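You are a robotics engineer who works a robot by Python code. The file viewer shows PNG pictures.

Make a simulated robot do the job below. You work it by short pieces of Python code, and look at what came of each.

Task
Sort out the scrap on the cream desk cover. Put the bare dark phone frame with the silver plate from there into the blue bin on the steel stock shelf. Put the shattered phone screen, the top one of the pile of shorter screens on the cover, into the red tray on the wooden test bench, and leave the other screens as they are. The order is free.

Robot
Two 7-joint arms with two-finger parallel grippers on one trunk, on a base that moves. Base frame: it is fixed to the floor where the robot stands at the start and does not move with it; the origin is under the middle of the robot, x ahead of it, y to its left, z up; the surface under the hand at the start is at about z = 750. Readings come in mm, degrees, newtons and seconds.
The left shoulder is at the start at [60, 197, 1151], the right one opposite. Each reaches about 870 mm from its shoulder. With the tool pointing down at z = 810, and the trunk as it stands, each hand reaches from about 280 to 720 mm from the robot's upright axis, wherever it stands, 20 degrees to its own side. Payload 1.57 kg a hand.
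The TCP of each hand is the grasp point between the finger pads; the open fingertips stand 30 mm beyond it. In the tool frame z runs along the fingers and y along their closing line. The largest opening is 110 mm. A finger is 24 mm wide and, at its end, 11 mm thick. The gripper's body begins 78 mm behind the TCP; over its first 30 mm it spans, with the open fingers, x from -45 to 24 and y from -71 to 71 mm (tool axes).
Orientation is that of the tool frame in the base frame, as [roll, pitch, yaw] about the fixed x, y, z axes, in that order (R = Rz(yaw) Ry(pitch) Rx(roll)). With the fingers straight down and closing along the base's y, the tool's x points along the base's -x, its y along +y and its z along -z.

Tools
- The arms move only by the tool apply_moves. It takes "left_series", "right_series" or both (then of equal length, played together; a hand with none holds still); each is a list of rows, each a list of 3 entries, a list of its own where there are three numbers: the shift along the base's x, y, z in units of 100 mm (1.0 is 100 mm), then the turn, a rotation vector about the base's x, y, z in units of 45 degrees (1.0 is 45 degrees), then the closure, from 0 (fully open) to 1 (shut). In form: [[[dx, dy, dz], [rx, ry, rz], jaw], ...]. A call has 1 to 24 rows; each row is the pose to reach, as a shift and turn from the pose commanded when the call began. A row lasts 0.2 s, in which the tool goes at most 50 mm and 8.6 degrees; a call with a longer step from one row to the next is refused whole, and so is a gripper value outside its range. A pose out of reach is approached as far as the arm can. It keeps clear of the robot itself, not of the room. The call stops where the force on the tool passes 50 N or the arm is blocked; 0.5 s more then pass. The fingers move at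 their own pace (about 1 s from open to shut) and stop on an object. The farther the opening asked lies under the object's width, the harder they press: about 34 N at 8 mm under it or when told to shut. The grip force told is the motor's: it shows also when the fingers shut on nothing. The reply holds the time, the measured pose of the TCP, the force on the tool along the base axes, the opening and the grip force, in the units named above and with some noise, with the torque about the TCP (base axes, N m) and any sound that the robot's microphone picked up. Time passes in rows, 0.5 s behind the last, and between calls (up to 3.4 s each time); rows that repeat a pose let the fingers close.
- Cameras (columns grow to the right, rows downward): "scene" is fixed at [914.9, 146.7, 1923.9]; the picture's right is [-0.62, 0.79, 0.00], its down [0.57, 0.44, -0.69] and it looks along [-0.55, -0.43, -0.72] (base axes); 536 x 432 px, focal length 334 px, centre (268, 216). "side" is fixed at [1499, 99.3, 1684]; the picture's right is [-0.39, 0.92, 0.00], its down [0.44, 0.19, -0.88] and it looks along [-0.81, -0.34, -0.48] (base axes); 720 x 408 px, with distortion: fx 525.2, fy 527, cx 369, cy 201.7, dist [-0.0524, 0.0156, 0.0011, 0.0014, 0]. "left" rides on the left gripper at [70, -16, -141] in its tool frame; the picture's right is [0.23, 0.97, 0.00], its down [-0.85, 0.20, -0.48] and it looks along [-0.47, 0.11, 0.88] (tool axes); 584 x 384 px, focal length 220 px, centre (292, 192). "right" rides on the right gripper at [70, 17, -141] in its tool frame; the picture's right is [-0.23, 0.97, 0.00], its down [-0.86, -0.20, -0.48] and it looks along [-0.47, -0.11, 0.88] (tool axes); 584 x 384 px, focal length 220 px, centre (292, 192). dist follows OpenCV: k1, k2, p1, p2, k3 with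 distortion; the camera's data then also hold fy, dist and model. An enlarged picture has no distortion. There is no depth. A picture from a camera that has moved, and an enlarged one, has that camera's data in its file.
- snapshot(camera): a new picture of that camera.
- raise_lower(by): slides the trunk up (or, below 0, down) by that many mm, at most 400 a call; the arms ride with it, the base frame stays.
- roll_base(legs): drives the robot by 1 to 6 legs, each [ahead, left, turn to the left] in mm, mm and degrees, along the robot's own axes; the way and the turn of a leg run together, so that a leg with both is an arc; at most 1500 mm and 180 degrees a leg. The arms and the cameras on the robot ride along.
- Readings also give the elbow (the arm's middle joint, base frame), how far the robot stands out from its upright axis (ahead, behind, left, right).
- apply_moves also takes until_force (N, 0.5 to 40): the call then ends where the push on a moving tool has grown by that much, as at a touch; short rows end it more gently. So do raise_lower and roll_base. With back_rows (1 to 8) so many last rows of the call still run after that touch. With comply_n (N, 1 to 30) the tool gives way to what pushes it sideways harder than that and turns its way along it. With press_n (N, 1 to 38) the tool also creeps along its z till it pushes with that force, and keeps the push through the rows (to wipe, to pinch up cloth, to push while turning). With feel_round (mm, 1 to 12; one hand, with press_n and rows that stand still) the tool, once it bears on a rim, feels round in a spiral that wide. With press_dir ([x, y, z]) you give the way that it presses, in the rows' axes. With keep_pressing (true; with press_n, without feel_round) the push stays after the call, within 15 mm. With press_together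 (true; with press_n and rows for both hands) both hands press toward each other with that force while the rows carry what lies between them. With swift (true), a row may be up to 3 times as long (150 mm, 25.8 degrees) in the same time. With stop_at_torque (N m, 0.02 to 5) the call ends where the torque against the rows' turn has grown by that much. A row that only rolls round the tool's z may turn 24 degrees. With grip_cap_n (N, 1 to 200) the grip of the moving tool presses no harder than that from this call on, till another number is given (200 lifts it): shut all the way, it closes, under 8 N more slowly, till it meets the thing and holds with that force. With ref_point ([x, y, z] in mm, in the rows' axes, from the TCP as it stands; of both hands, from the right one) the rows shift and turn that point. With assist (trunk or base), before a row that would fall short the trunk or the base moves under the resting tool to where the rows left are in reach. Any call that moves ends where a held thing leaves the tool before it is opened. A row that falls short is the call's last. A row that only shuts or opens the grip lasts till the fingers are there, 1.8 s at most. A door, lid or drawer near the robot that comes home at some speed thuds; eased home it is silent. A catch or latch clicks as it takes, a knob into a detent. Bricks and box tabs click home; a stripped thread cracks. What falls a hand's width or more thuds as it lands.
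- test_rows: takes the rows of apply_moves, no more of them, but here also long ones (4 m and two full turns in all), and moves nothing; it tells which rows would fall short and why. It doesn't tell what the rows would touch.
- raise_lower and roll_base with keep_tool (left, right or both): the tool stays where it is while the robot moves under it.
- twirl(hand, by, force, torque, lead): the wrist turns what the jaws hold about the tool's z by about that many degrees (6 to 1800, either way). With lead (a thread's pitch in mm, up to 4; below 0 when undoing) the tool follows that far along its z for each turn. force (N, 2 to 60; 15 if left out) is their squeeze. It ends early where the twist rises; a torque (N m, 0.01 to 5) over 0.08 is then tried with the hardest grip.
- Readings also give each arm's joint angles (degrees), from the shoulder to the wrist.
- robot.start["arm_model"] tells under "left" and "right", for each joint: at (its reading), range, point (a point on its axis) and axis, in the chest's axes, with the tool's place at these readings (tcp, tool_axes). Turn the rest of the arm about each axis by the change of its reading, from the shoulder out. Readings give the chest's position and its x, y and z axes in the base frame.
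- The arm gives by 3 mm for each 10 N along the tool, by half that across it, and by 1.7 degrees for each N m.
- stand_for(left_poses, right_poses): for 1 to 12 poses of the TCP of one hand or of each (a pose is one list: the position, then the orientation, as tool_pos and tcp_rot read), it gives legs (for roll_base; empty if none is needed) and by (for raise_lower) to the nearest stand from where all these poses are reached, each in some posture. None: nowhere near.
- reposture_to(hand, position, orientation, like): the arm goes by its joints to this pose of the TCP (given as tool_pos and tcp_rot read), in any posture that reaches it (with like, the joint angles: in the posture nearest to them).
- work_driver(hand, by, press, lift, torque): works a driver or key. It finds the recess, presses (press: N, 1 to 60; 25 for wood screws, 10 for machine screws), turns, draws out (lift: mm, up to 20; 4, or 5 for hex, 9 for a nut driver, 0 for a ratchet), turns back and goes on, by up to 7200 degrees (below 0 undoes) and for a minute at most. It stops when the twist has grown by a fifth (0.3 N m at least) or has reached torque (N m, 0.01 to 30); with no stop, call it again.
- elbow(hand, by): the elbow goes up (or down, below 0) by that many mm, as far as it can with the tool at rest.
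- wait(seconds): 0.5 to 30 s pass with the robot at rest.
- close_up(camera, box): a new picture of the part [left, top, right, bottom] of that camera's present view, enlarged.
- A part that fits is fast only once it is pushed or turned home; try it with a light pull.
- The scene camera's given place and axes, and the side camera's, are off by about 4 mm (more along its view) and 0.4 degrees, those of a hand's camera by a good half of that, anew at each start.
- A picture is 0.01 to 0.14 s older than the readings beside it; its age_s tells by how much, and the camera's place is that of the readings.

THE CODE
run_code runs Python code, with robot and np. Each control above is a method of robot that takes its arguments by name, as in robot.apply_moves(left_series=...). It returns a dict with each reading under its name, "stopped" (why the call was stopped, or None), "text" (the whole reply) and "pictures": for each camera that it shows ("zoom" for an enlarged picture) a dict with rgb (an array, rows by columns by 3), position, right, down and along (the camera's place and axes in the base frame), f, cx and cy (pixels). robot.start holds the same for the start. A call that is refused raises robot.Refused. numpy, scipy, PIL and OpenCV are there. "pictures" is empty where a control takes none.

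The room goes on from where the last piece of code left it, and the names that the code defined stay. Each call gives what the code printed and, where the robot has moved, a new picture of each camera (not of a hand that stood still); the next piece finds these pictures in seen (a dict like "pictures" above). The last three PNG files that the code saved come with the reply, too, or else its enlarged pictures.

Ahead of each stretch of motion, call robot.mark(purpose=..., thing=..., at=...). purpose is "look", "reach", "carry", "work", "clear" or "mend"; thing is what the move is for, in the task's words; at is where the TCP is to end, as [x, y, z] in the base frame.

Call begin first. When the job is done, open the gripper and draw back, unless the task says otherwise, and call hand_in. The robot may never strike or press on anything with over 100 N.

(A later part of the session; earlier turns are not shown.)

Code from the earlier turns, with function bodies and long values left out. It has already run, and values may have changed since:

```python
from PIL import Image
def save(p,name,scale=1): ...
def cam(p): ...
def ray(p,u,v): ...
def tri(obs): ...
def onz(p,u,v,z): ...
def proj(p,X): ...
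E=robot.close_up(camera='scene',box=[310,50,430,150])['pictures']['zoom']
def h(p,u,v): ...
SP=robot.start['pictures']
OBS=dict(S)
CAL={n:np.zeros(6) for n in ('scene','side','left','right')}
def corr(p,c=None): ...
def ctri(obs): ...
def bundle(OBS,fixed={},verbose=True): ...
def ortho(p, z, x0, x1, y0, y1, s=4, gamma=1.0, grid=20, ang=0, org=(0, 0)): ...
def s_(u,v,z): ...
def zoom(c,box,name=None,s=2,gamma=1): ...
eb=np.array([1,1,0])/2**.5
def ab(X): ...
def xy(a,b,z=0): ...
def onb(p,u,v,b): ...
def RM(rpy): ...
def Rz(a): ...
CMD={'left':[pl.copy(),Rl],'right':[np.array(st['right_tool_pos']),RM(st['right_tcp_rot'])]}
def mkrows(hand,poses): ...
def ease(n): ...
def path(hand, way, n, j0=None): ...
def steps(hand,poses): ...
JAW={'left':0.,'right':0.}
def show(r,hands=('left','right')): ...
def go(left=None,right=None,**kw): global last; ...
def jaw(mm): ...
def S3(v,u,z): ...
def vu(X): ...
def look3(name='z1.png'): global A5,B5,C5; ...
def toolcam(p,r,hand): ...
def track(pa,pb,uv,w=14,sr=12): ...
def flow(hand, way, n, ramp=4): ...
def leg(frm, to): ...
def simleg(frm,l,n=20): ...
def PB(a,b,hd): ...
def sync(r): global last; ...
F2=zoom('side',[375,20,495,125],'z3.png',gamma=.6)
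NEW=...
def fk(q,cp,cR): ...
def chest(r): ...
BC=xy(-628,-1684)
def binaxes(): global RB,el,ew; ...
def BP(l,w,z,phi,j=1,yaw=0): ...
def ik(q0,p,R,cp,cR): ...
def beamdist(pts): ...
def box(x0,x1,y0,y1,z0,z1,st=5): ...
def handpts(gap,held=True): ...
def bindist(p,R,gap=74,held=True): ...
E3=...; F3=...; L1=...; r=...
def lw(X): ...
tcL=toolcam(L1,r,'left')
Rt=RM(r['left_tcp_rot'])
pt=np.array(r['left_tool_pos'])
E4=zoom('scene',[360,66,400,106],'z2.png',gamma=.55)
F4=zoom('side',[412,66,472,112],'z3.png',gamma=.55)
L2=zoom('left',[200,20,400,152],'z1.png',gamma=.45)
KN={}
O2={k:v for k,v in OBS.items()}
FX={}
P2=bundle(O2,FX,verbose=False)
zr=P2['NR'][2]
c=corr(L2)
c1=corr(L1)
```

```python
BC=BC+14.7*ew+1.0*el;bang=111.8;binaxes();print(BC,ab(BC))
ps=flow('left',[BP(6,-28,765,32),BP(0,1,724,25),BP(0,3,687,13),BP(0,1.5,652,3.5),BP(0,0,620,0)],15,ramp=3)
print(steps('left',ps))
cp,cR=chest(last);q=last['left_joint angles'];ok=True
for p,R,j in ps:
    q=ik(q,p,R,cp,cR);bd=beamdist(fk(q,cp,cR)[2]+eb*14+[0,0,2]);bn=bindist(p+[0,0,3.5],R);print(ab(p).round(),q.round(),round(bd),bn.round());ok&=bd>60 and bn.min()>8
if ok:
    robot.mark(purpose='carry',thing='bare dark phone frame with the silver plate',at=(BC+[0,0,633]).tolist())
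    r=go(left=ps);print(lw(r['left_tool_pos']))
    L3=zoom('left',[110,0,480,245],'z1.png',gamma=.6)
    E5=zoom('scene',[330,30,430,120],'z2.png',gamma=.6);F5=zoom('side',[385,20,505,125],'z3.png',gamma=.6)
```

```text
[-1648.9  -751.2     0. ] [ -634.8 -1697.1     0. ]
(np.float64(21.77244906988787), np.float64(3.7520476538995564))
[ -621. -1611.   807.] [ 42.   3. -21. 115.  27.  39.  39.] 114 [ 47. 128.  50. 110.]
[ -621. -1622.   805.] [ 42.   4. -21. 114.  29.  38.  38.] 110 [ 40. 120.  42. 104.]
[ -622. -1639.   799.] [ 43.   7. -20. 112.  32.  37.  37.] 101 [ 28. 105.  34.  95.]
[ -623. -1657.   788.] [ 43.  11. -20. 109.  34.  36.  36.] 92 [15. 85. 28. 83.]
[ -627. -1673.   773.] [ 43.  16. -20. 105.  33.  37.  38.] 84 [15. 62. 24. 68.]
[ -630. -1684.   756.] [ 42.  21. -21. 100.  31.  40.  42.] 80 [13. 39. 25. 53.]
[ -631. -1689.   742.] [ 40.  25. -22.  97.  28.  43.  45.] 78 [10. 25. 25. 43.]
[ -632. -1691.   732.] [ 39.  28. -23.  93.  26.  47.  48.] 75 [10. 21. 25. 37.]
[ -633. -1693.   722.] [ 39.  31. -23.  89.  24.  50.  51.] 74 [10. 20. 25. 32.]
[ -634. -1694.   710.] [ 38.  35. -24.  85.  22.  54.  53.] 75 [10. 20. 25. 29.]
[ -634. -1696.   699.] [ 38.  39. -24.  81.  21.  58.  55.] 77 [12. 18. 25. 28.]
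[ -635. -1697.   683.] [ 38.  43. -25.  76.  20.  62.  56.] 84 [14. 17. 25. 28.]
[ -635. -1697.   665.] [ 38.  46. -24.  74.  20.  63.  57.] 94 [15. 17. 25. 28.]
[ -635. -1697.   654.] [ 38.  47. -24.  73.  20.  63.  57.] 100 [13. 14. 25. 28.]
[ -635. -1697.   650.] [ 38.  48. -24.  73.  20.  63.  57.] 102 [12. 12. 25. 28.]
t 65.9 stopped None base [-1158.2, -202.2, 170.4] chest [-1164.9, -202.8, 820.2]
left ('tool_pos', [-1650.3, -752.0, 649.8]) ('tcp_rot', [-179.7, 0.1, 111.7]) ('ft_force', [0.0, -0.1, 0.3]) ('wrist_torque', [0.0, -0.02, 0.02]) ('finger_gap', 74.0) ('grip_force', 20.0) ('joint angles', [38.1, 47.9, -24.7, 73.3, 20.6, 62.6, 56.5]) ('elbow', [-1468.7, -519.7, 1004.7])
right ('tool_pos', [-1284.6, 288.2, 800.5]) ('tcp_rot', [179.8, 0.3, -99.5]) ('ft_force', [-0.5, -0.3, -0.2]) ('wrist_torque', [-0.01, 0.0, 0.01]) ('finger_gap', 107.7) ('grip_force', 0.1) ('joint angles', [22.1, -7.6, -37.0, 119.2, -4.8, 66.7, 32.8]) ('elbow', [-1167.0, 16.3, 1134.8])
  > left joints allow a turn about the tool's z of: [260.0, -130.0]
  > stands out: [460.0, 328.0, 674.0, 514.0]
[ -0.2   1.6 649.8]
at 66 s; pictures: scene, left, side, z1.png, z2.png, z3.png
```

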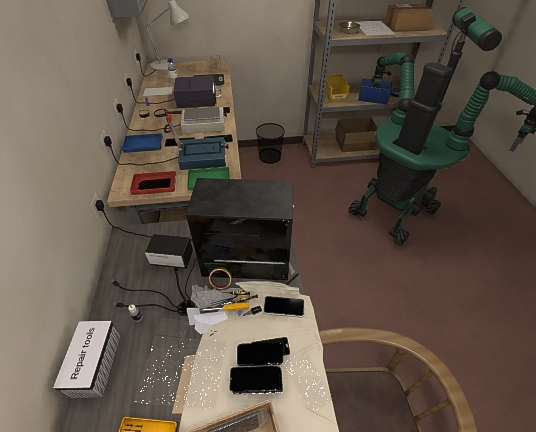

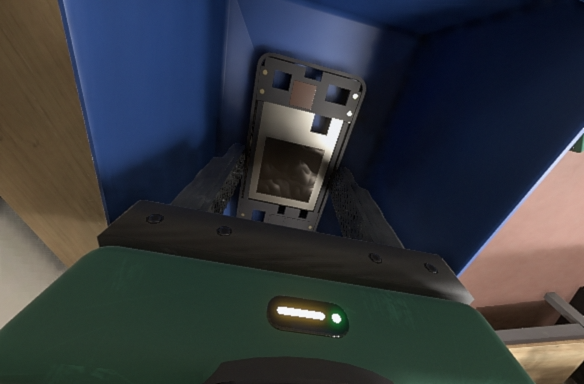

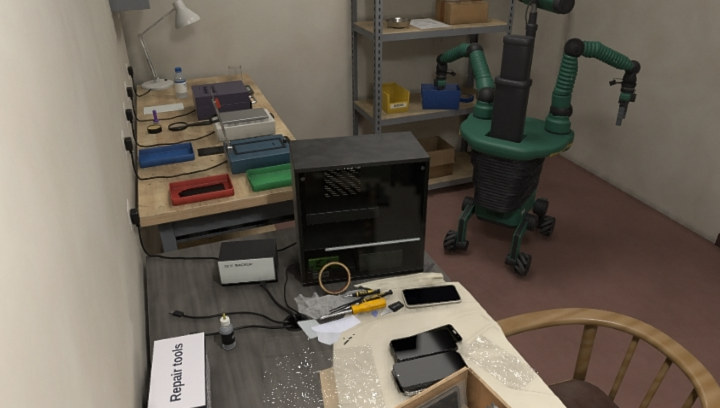

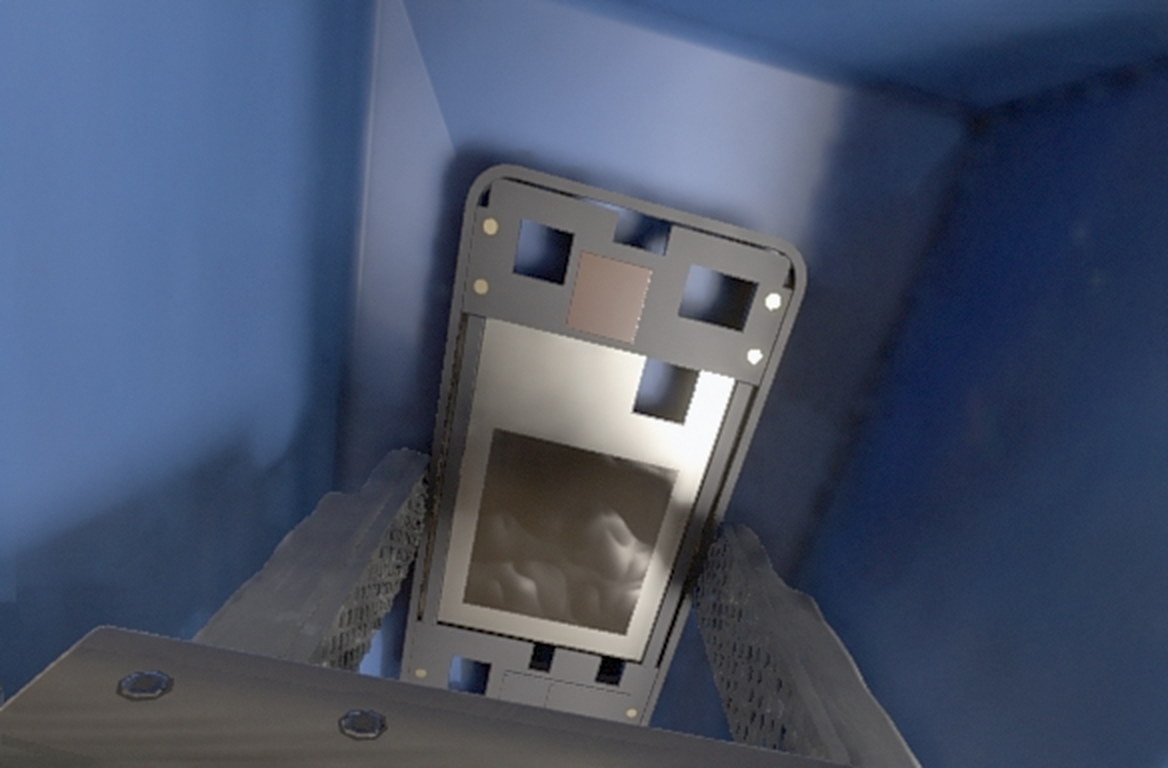

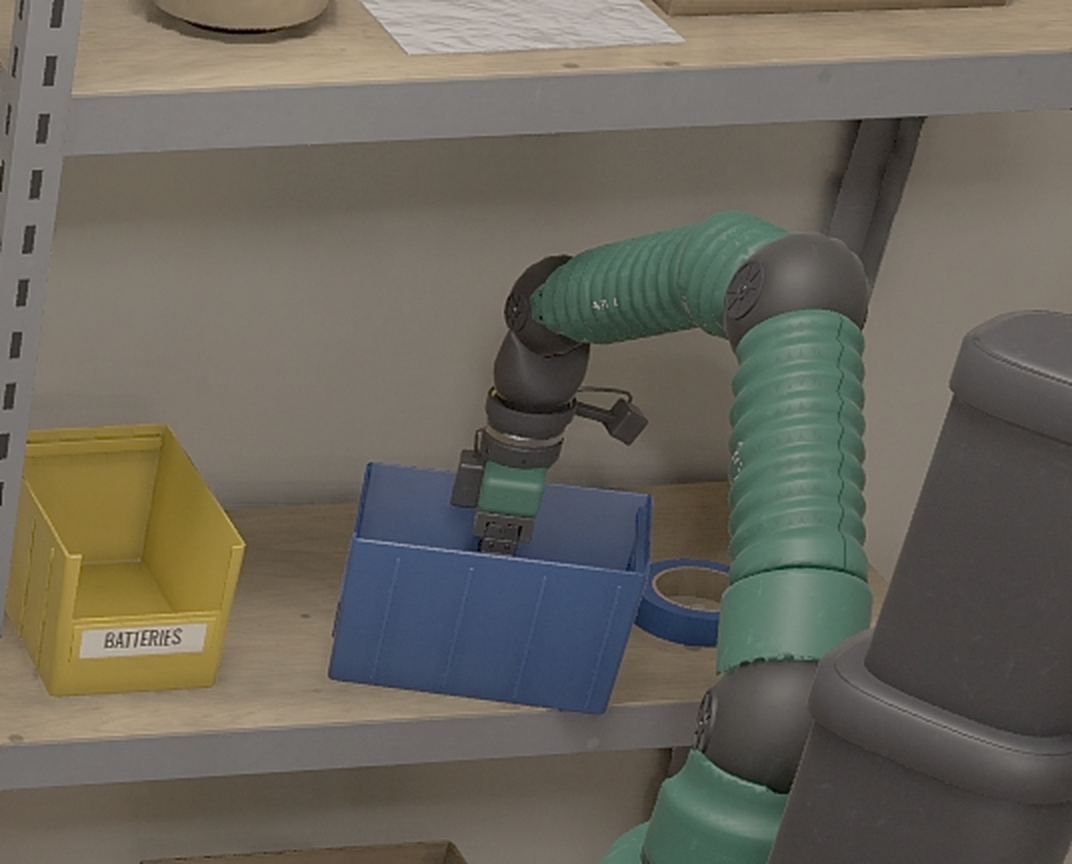

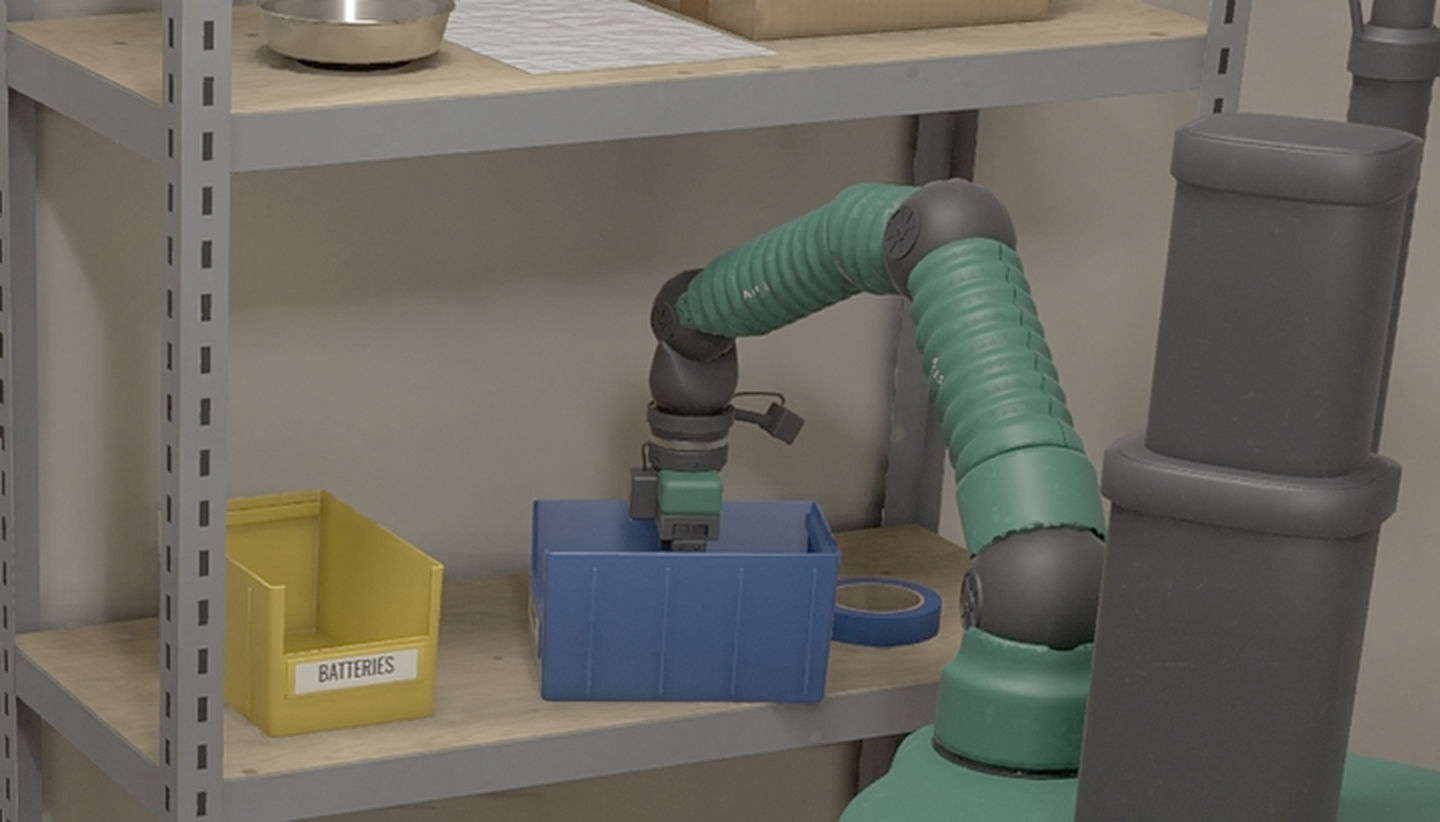

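```python
seen['left']['cam']='left';c=corr(seen['left'])
ws=[lw(onz(c,u,v,722.3)) for u,v in ((66,0),(109,222),(582,128),(456,273))];print(ws)
if min(abs(w[1]) for w in ws)>65:
    ps=[BP(0,0,z,0) for z in (616,612,609,606.5,604.5,603,601.5,600,598.5,597,595.5,594)]
    r=go(left=ps,until_force=2.5);print(lw(r['left_tool_pos']))
    L3=zoom('left',[110,0,480,245],'z1.png',gamma=.6)
```

```text
[array([ 72.7,  71. , 722.3]), array([  4.4,  71.5, 722.3]), array([ 75.6, -76. , 722.3]), array([ 10.2, -74.9, 722.3])]
t 68.1 stopped stopped in row 8 (left hand): the force on the tool changed by as much as was asked; the commanded pose now lies on the row's line, as far along as the tool got base [-1158.2, -202.2, 170.4] chest [-1164.8, -202.7, 820.2]
left ('tool_pos', [-1649.3, -750.8, 633.8]) ('tcp_rot', [-179.8, 0.0, 111.7]) ('ft_force', [0.2, 0.2, -0.8]) ('wrist_torque', [0.04, 0.0, 0.02]) ('finger_gap', 74.0) ('grip_force', 18.8) ('joint angles', [38.5, 49.2, -24.3, 74.1, 21.1, 60.8, 56.0]) ('elbow', [-1473.4, -522.6, 1000.3])
right ('tool_pos', [-1284.6, 288.3, 800.5]) ('tcp_rot', [179.8, 0.3, -99.5]) ('ft_force', [0.8, 0.3, -0.1]) ('wrist_torque', [0.01, -0.02, -0.01]) ('finger_gap', 107.7) ('grip_force', 0.1) ('joint angles', [22.1, -7.6, -37.0, 119.2, -4.8, 66.7, 32.8]) ('elbow', [-1167.0, 16.3, 1134.8])
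  > left joints allow a turn about the tool's z of: [270.0, -130.0]
  > stands out: [458.0, 328.0, 675.0, 514.0]
  > stopped in row 8 (left hand): the force on the tool changed by as much as was asked; the commanded pose now lies on the row's line, as far along as the tool got
[  0.5   0.3 633.8]
at 68 s; pictures: scene, left, side, z1.png
```

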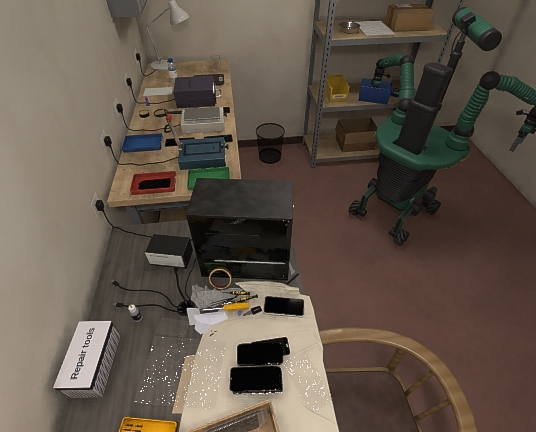

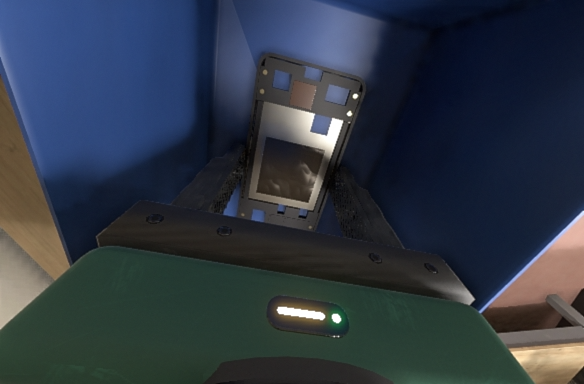

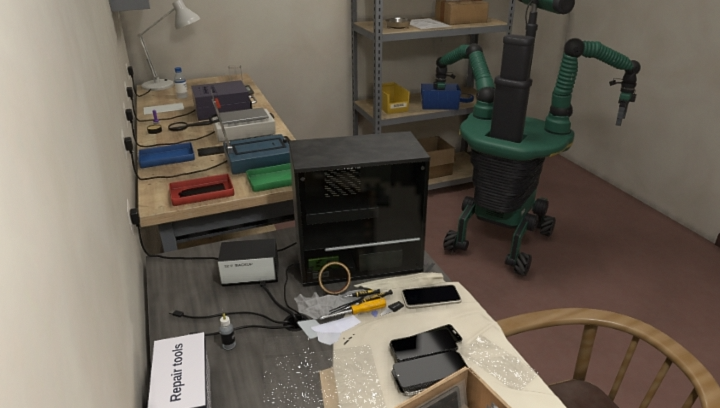

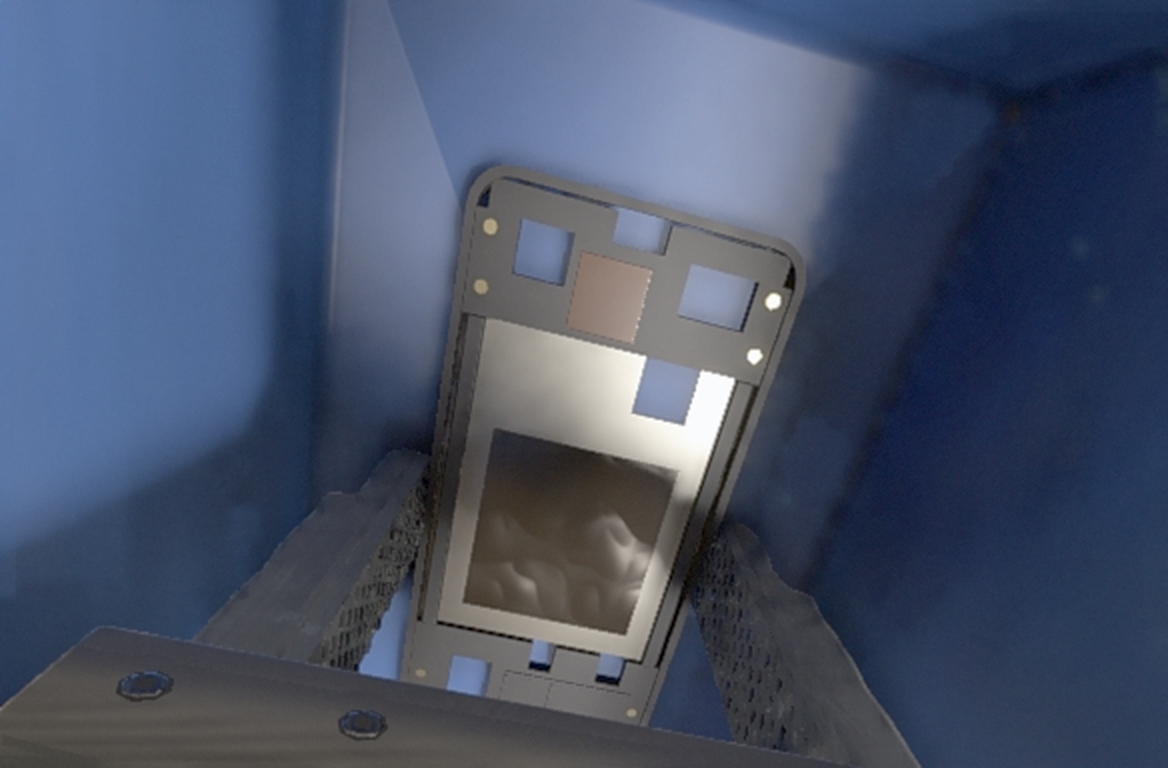

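```python
p0=CMD['left'][0].copy();CMD['left'][1]=RB;jo=jaw(83);JAW['left']=jo
END=BP(170,-195,800,10,0,yaw=-20)
ps=[(p0,RB,jo)]+flow('left',[BP(0.5,0.3,624,0,jo),BP(0,2.5,654,3.5,jo),BP(0,5.5,688,13,jo),BP(0,4,726,25,jo),BP(6,-24,768,32,jo),BP(25,-62,786,30,jo,yaw=-2)],15,ramp=3)
print(steps('left',ps))
cp,cR=chest(last);q=last['left_joint angles'];ok=True
for p,R,j in ps:
    q=ik(q,p,R,cp,cR);bd=beamdist(fk(q,cp,cR)[2]+eb*14+[0,0,2]);bn=bindist(p+[0,0,3.5],R,83,False);print(round(bd),bn.round(),end='; ');ok&=bd>60 and bn.min()>7
if ok:
    robot.mark(purpose='clear',thing='bare dark phone frame with the silver plate',at=END[0].tolist())
    r=go(left=ps);print(lw(r['left_tool_pos']))
    L3=zoom('left',[110,0,480,245],'z1.png',gamma=.5)
    F5=zoom('side',[385,20,505,125],'z3.png',gamma=.6)
```

```text
(np.float64(22.9036769555606), np.float64(3.944361960721596))
111 [11. 10. 36. 80.]; 109 [11. 10. 40. 83.]; 102 [12. 11. 50. 90.]; 92 [12. 12. 69. 99.]; 80 [10. 12. 90. 99.]; 74 [ 9. 13. 92. 99.]; 72 [ 8. 13. 92. 99.]; 72 [  8.  13.  92. 100.]; 75 [  9.  16.  92. 102.]; 77 [ 10.  29.  92. 105.]; 79 [ 16.  52.  91. 112.]; 85 [ 14.  77.  89. 122.]; 92 [ 24.  98.  86. 135.]; 100 [ 38. 114.  85. 147.]; 105 [ 47. 122.  84. 155.]; 106 [ 49. 124.  84. 158.]; t 71.9 stopped None base [-1158.2, -202.2, 170.4] chest [-1165.2, -202.1, 819.8]
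left ('tool_pos', [-1586.2, -701.0, 811.8]) ('tcp_rot', [-149.9, 0.0, 109.5]) ('ft_force', [0.4, -0.3, 0.1]) ('wrist_torque', [-0.04, 0.01, -0.03]) ('finger_gap', 83.2) ('grip_force', 0.1) ('joint angles', [41.2, 3.9, -21.3, 112.8, 27.0, 40.8, 40.1]) ('elbow', [-1296.9, -424.2, 1128.8])
right ('tool_pos', [-1284.3, 288.7, 800.3]) ('tcp_rot', [179.8, 0.3, -99.5]) ('ft_force', [0.3, 0.5, 0.0]) ('wrist_torque', [-0.01, -0.03, -0.01]) ('finger_gap', 107.7) ('grip_force', 0.1) ('joint angles', [22.0, -7.6, -37.0, 119.2, -4.8, 66.7, 32.8]) ('elbow', [-1167.0, 16.3, 1134.8])
  > left joints allow a turn about the tool's z of: [210.0, -130.0]
  > stands out: [390.0, 329.0, 603.0, 514.0]
[ 23.3 -76.8 811.8]
at 72 s; pictures: scene, left, side, z1.png, z3.png
```

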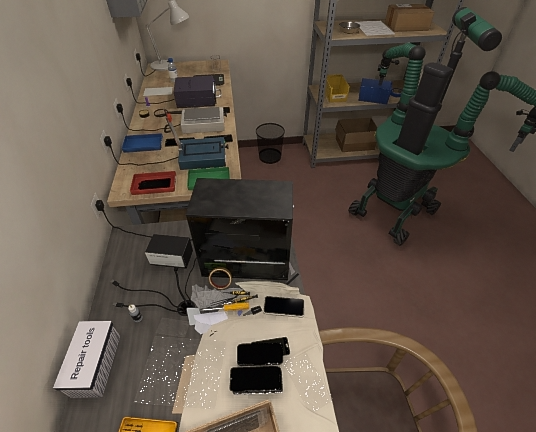

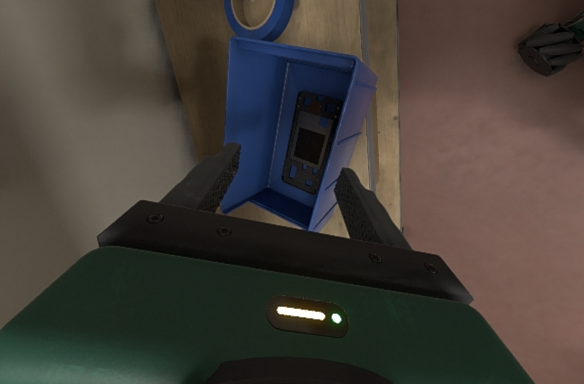

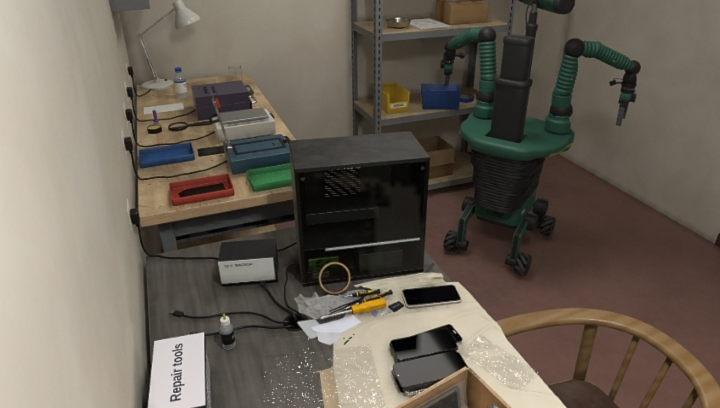

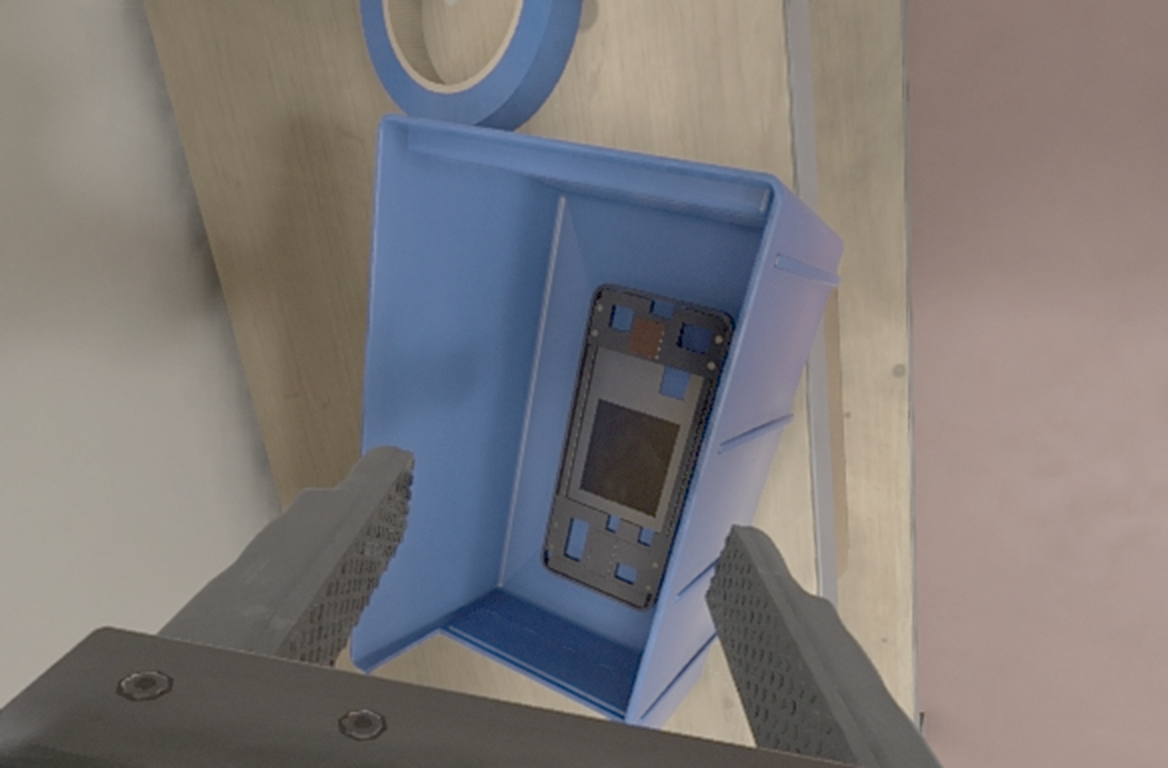

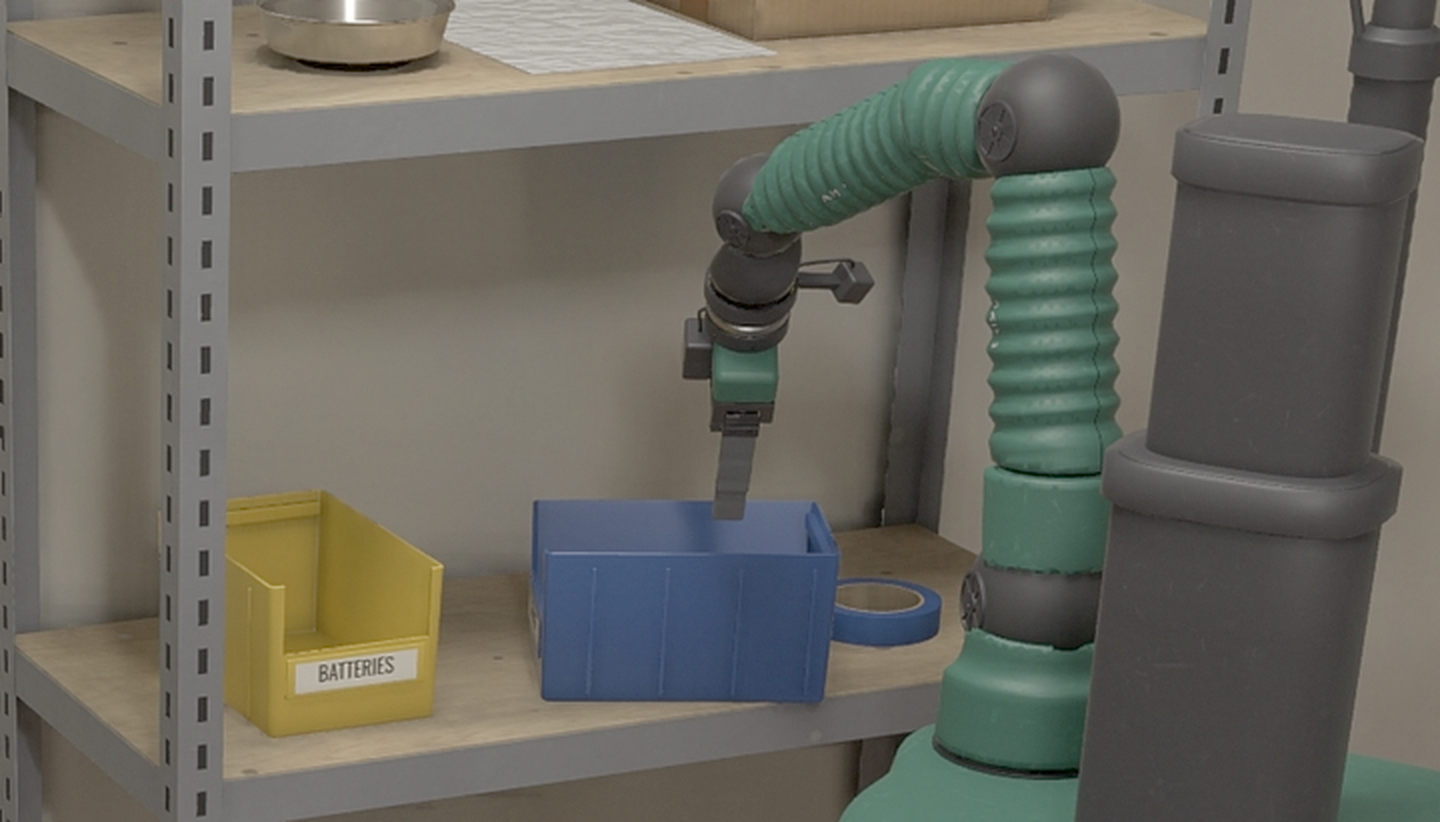

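```python
ps=flow('left',[END],9,ramp=3);print(steps('left',ps))
cp,cR=chest(last);q=last['left_joint angles'];ok=True
for p,R,j in ps:
    q=ik(q,p,R,cp,cR);bd=beamdist(fk(q,cp,cR)[2]+eb*14+[0,0,2]);bn=bindist(p+[0,0,3.5],R,110,False);print(round(bd),round(bn.min()),round(q[1]),end='; ');ok&=bd>80 and bn.min()>20 and q[1]>-16
if ok:
    r=go(left=ps);print(ab(r['left_tool_pos']))
G5=zoom('scene',[110,140,200,213],'z1.png',gamma=.7);A7=zoom('scene',[218,328,308,400],'z2.png',gamma=.5)
n1=robot.snapshot(camera='scene')['pictures']['scene']['rgb']
Image.fromarray(np.hstack([SP['scene']['rgb'],n1]).astype('uint8')).resize((1608,648),Image.LANCZOS).save('z3.png')
```

```text
(np.float64(31.655990950824798), np.float64(4.474303294358362))
108 54 3; 113 65 1; 123 83 -2; 136 89 -5; 151 90 -8; 166 97 -11; 179 110 -13; 187 121 -14; 190 124 -15; t 74.8 stopped None base [-1158.2, -202.2, 170.4] chest [-1165.1, -201.7, 819.8]
left ('tool_pos', [-1527.7, -522.7, 828.5]) ('tcp_rot', [-169.9, 0.2, 91.6]) ('ft_force', [-0.7, 0.4, 0.9]) ('wrist_torque', [-0.01, 0.0, 0.01]) ('finger_gap', 110.0) ('grip_force', 0.0) ('joint angles', [31.5, -14.1, -7.6, 122.0, 3.0, 63.0, 61.3]) ('elbow', [-1214.6, -375.3, 1128.8])
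right ('tool_pos', [-1284.2, 289.1, 800.1]) ('tcp_rot', [179.8, 0.2, -99.5]) ('ft_force', [0.2, -0.4, 0.2]) ('wrist_torque', [-0.01, 0.0, 0.0]) ('finger_gap', 107.7) ('grip_force', 0.1) ('joint angles', [22.0, -7.6, -37.0, 119.2, -4.8, 66.7, 32.8]) ('elbow', [-1167.0, 16.3, 1134.8])
  > left joints allow a turn about the tool's z of: [240.0, -30.0]
  > stands out: [375.0, 329.0, 423.0, 515.0]
[ -710.6 -1449.9   828.5]
at 75 s; pictures: scene, left, side, z1.png, z2.png, z3.png
```

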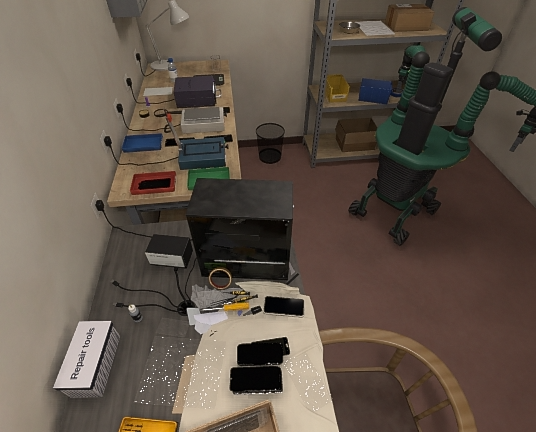

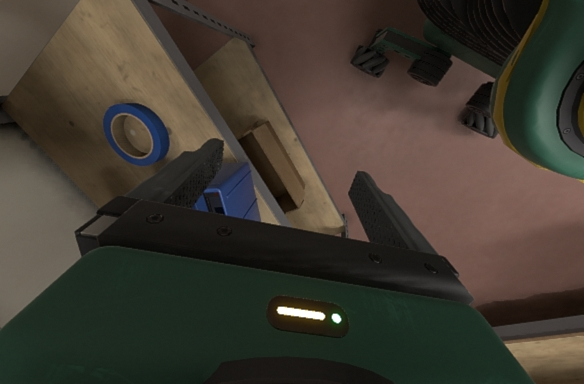

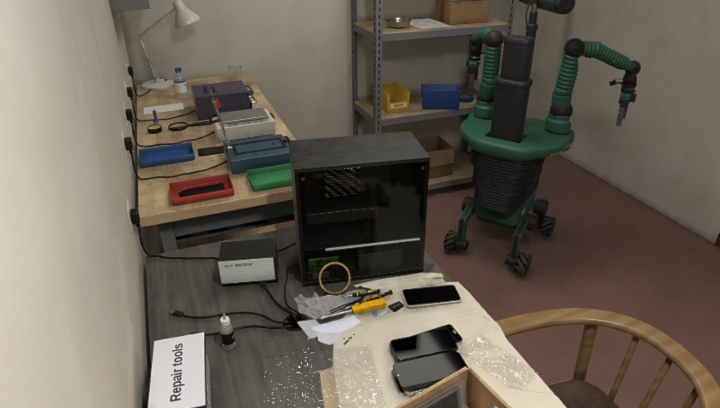

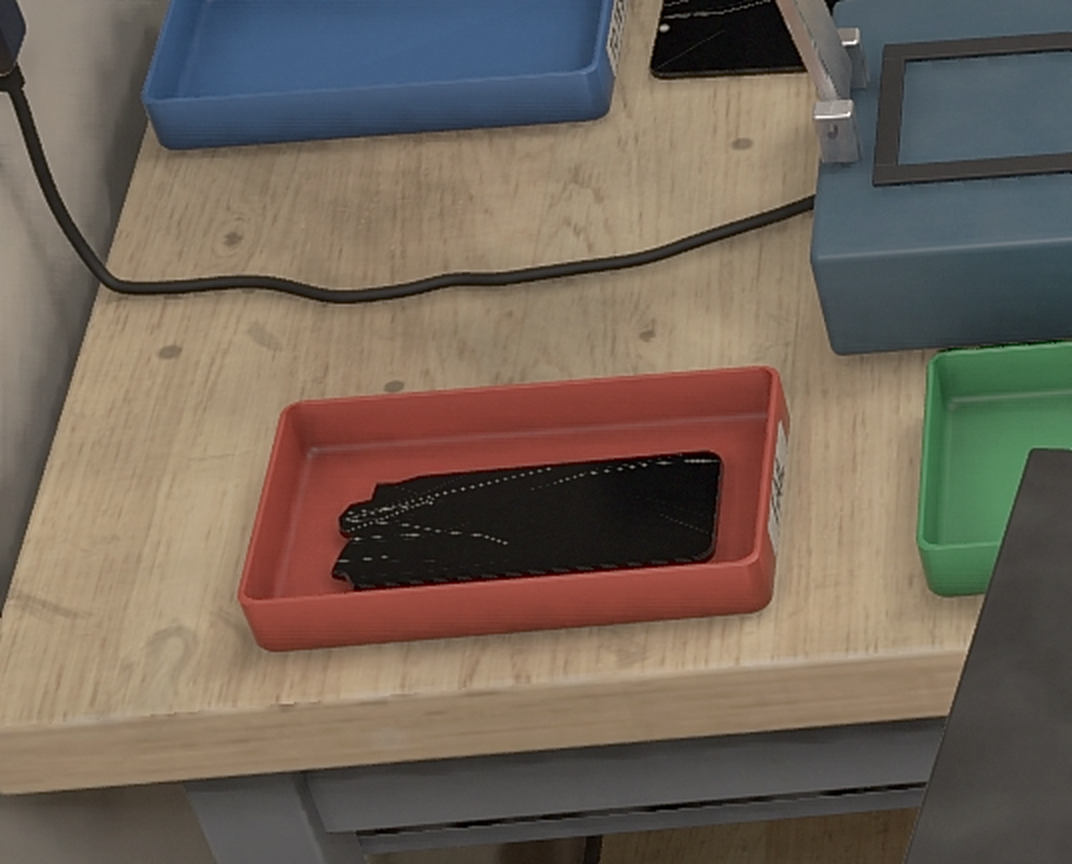

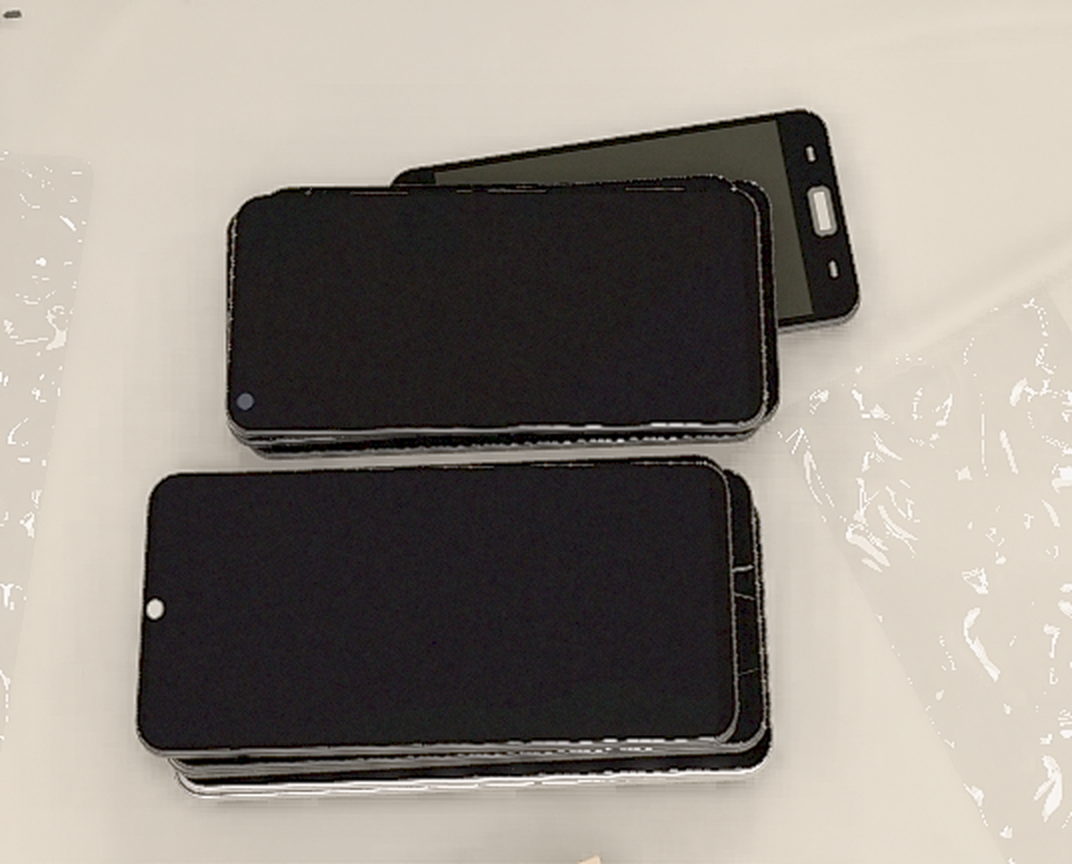

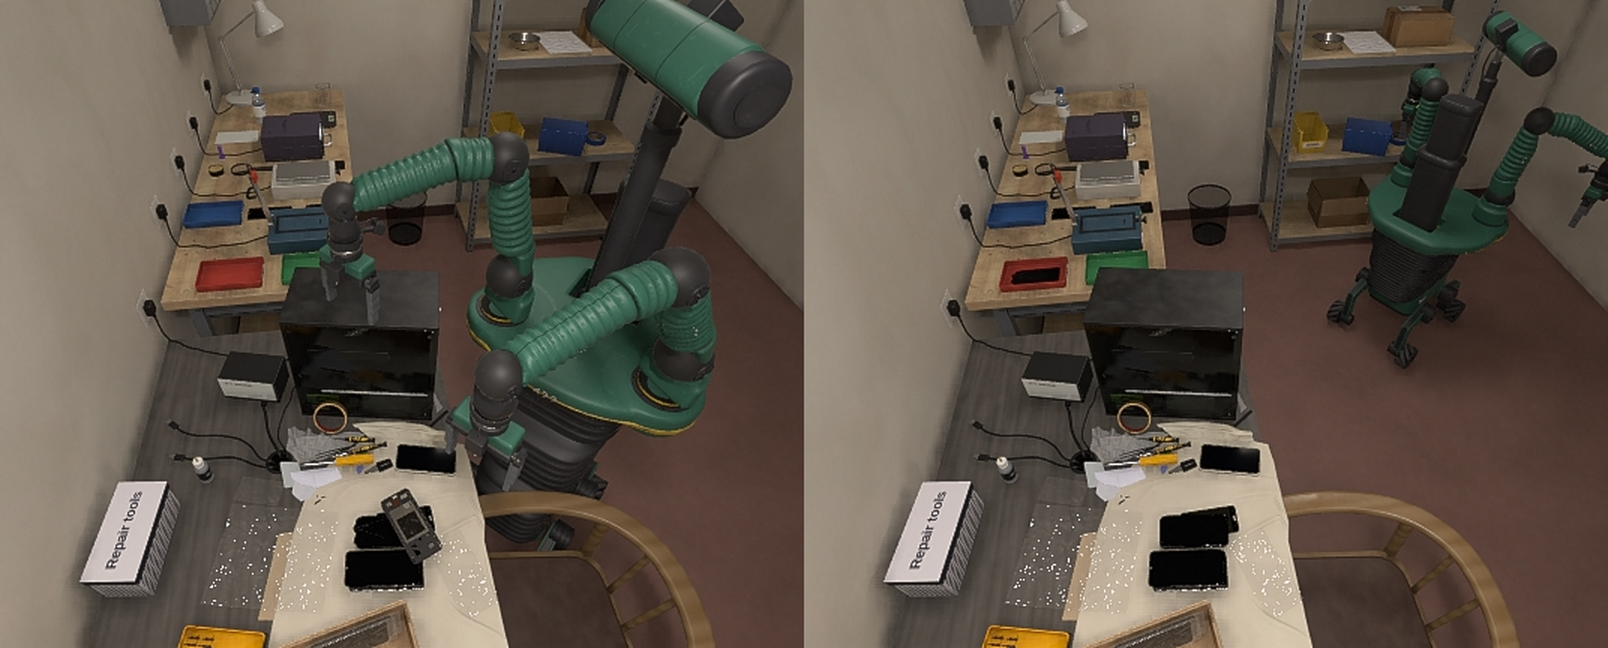

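Request:
hand_in()

```text
Handed in.
```

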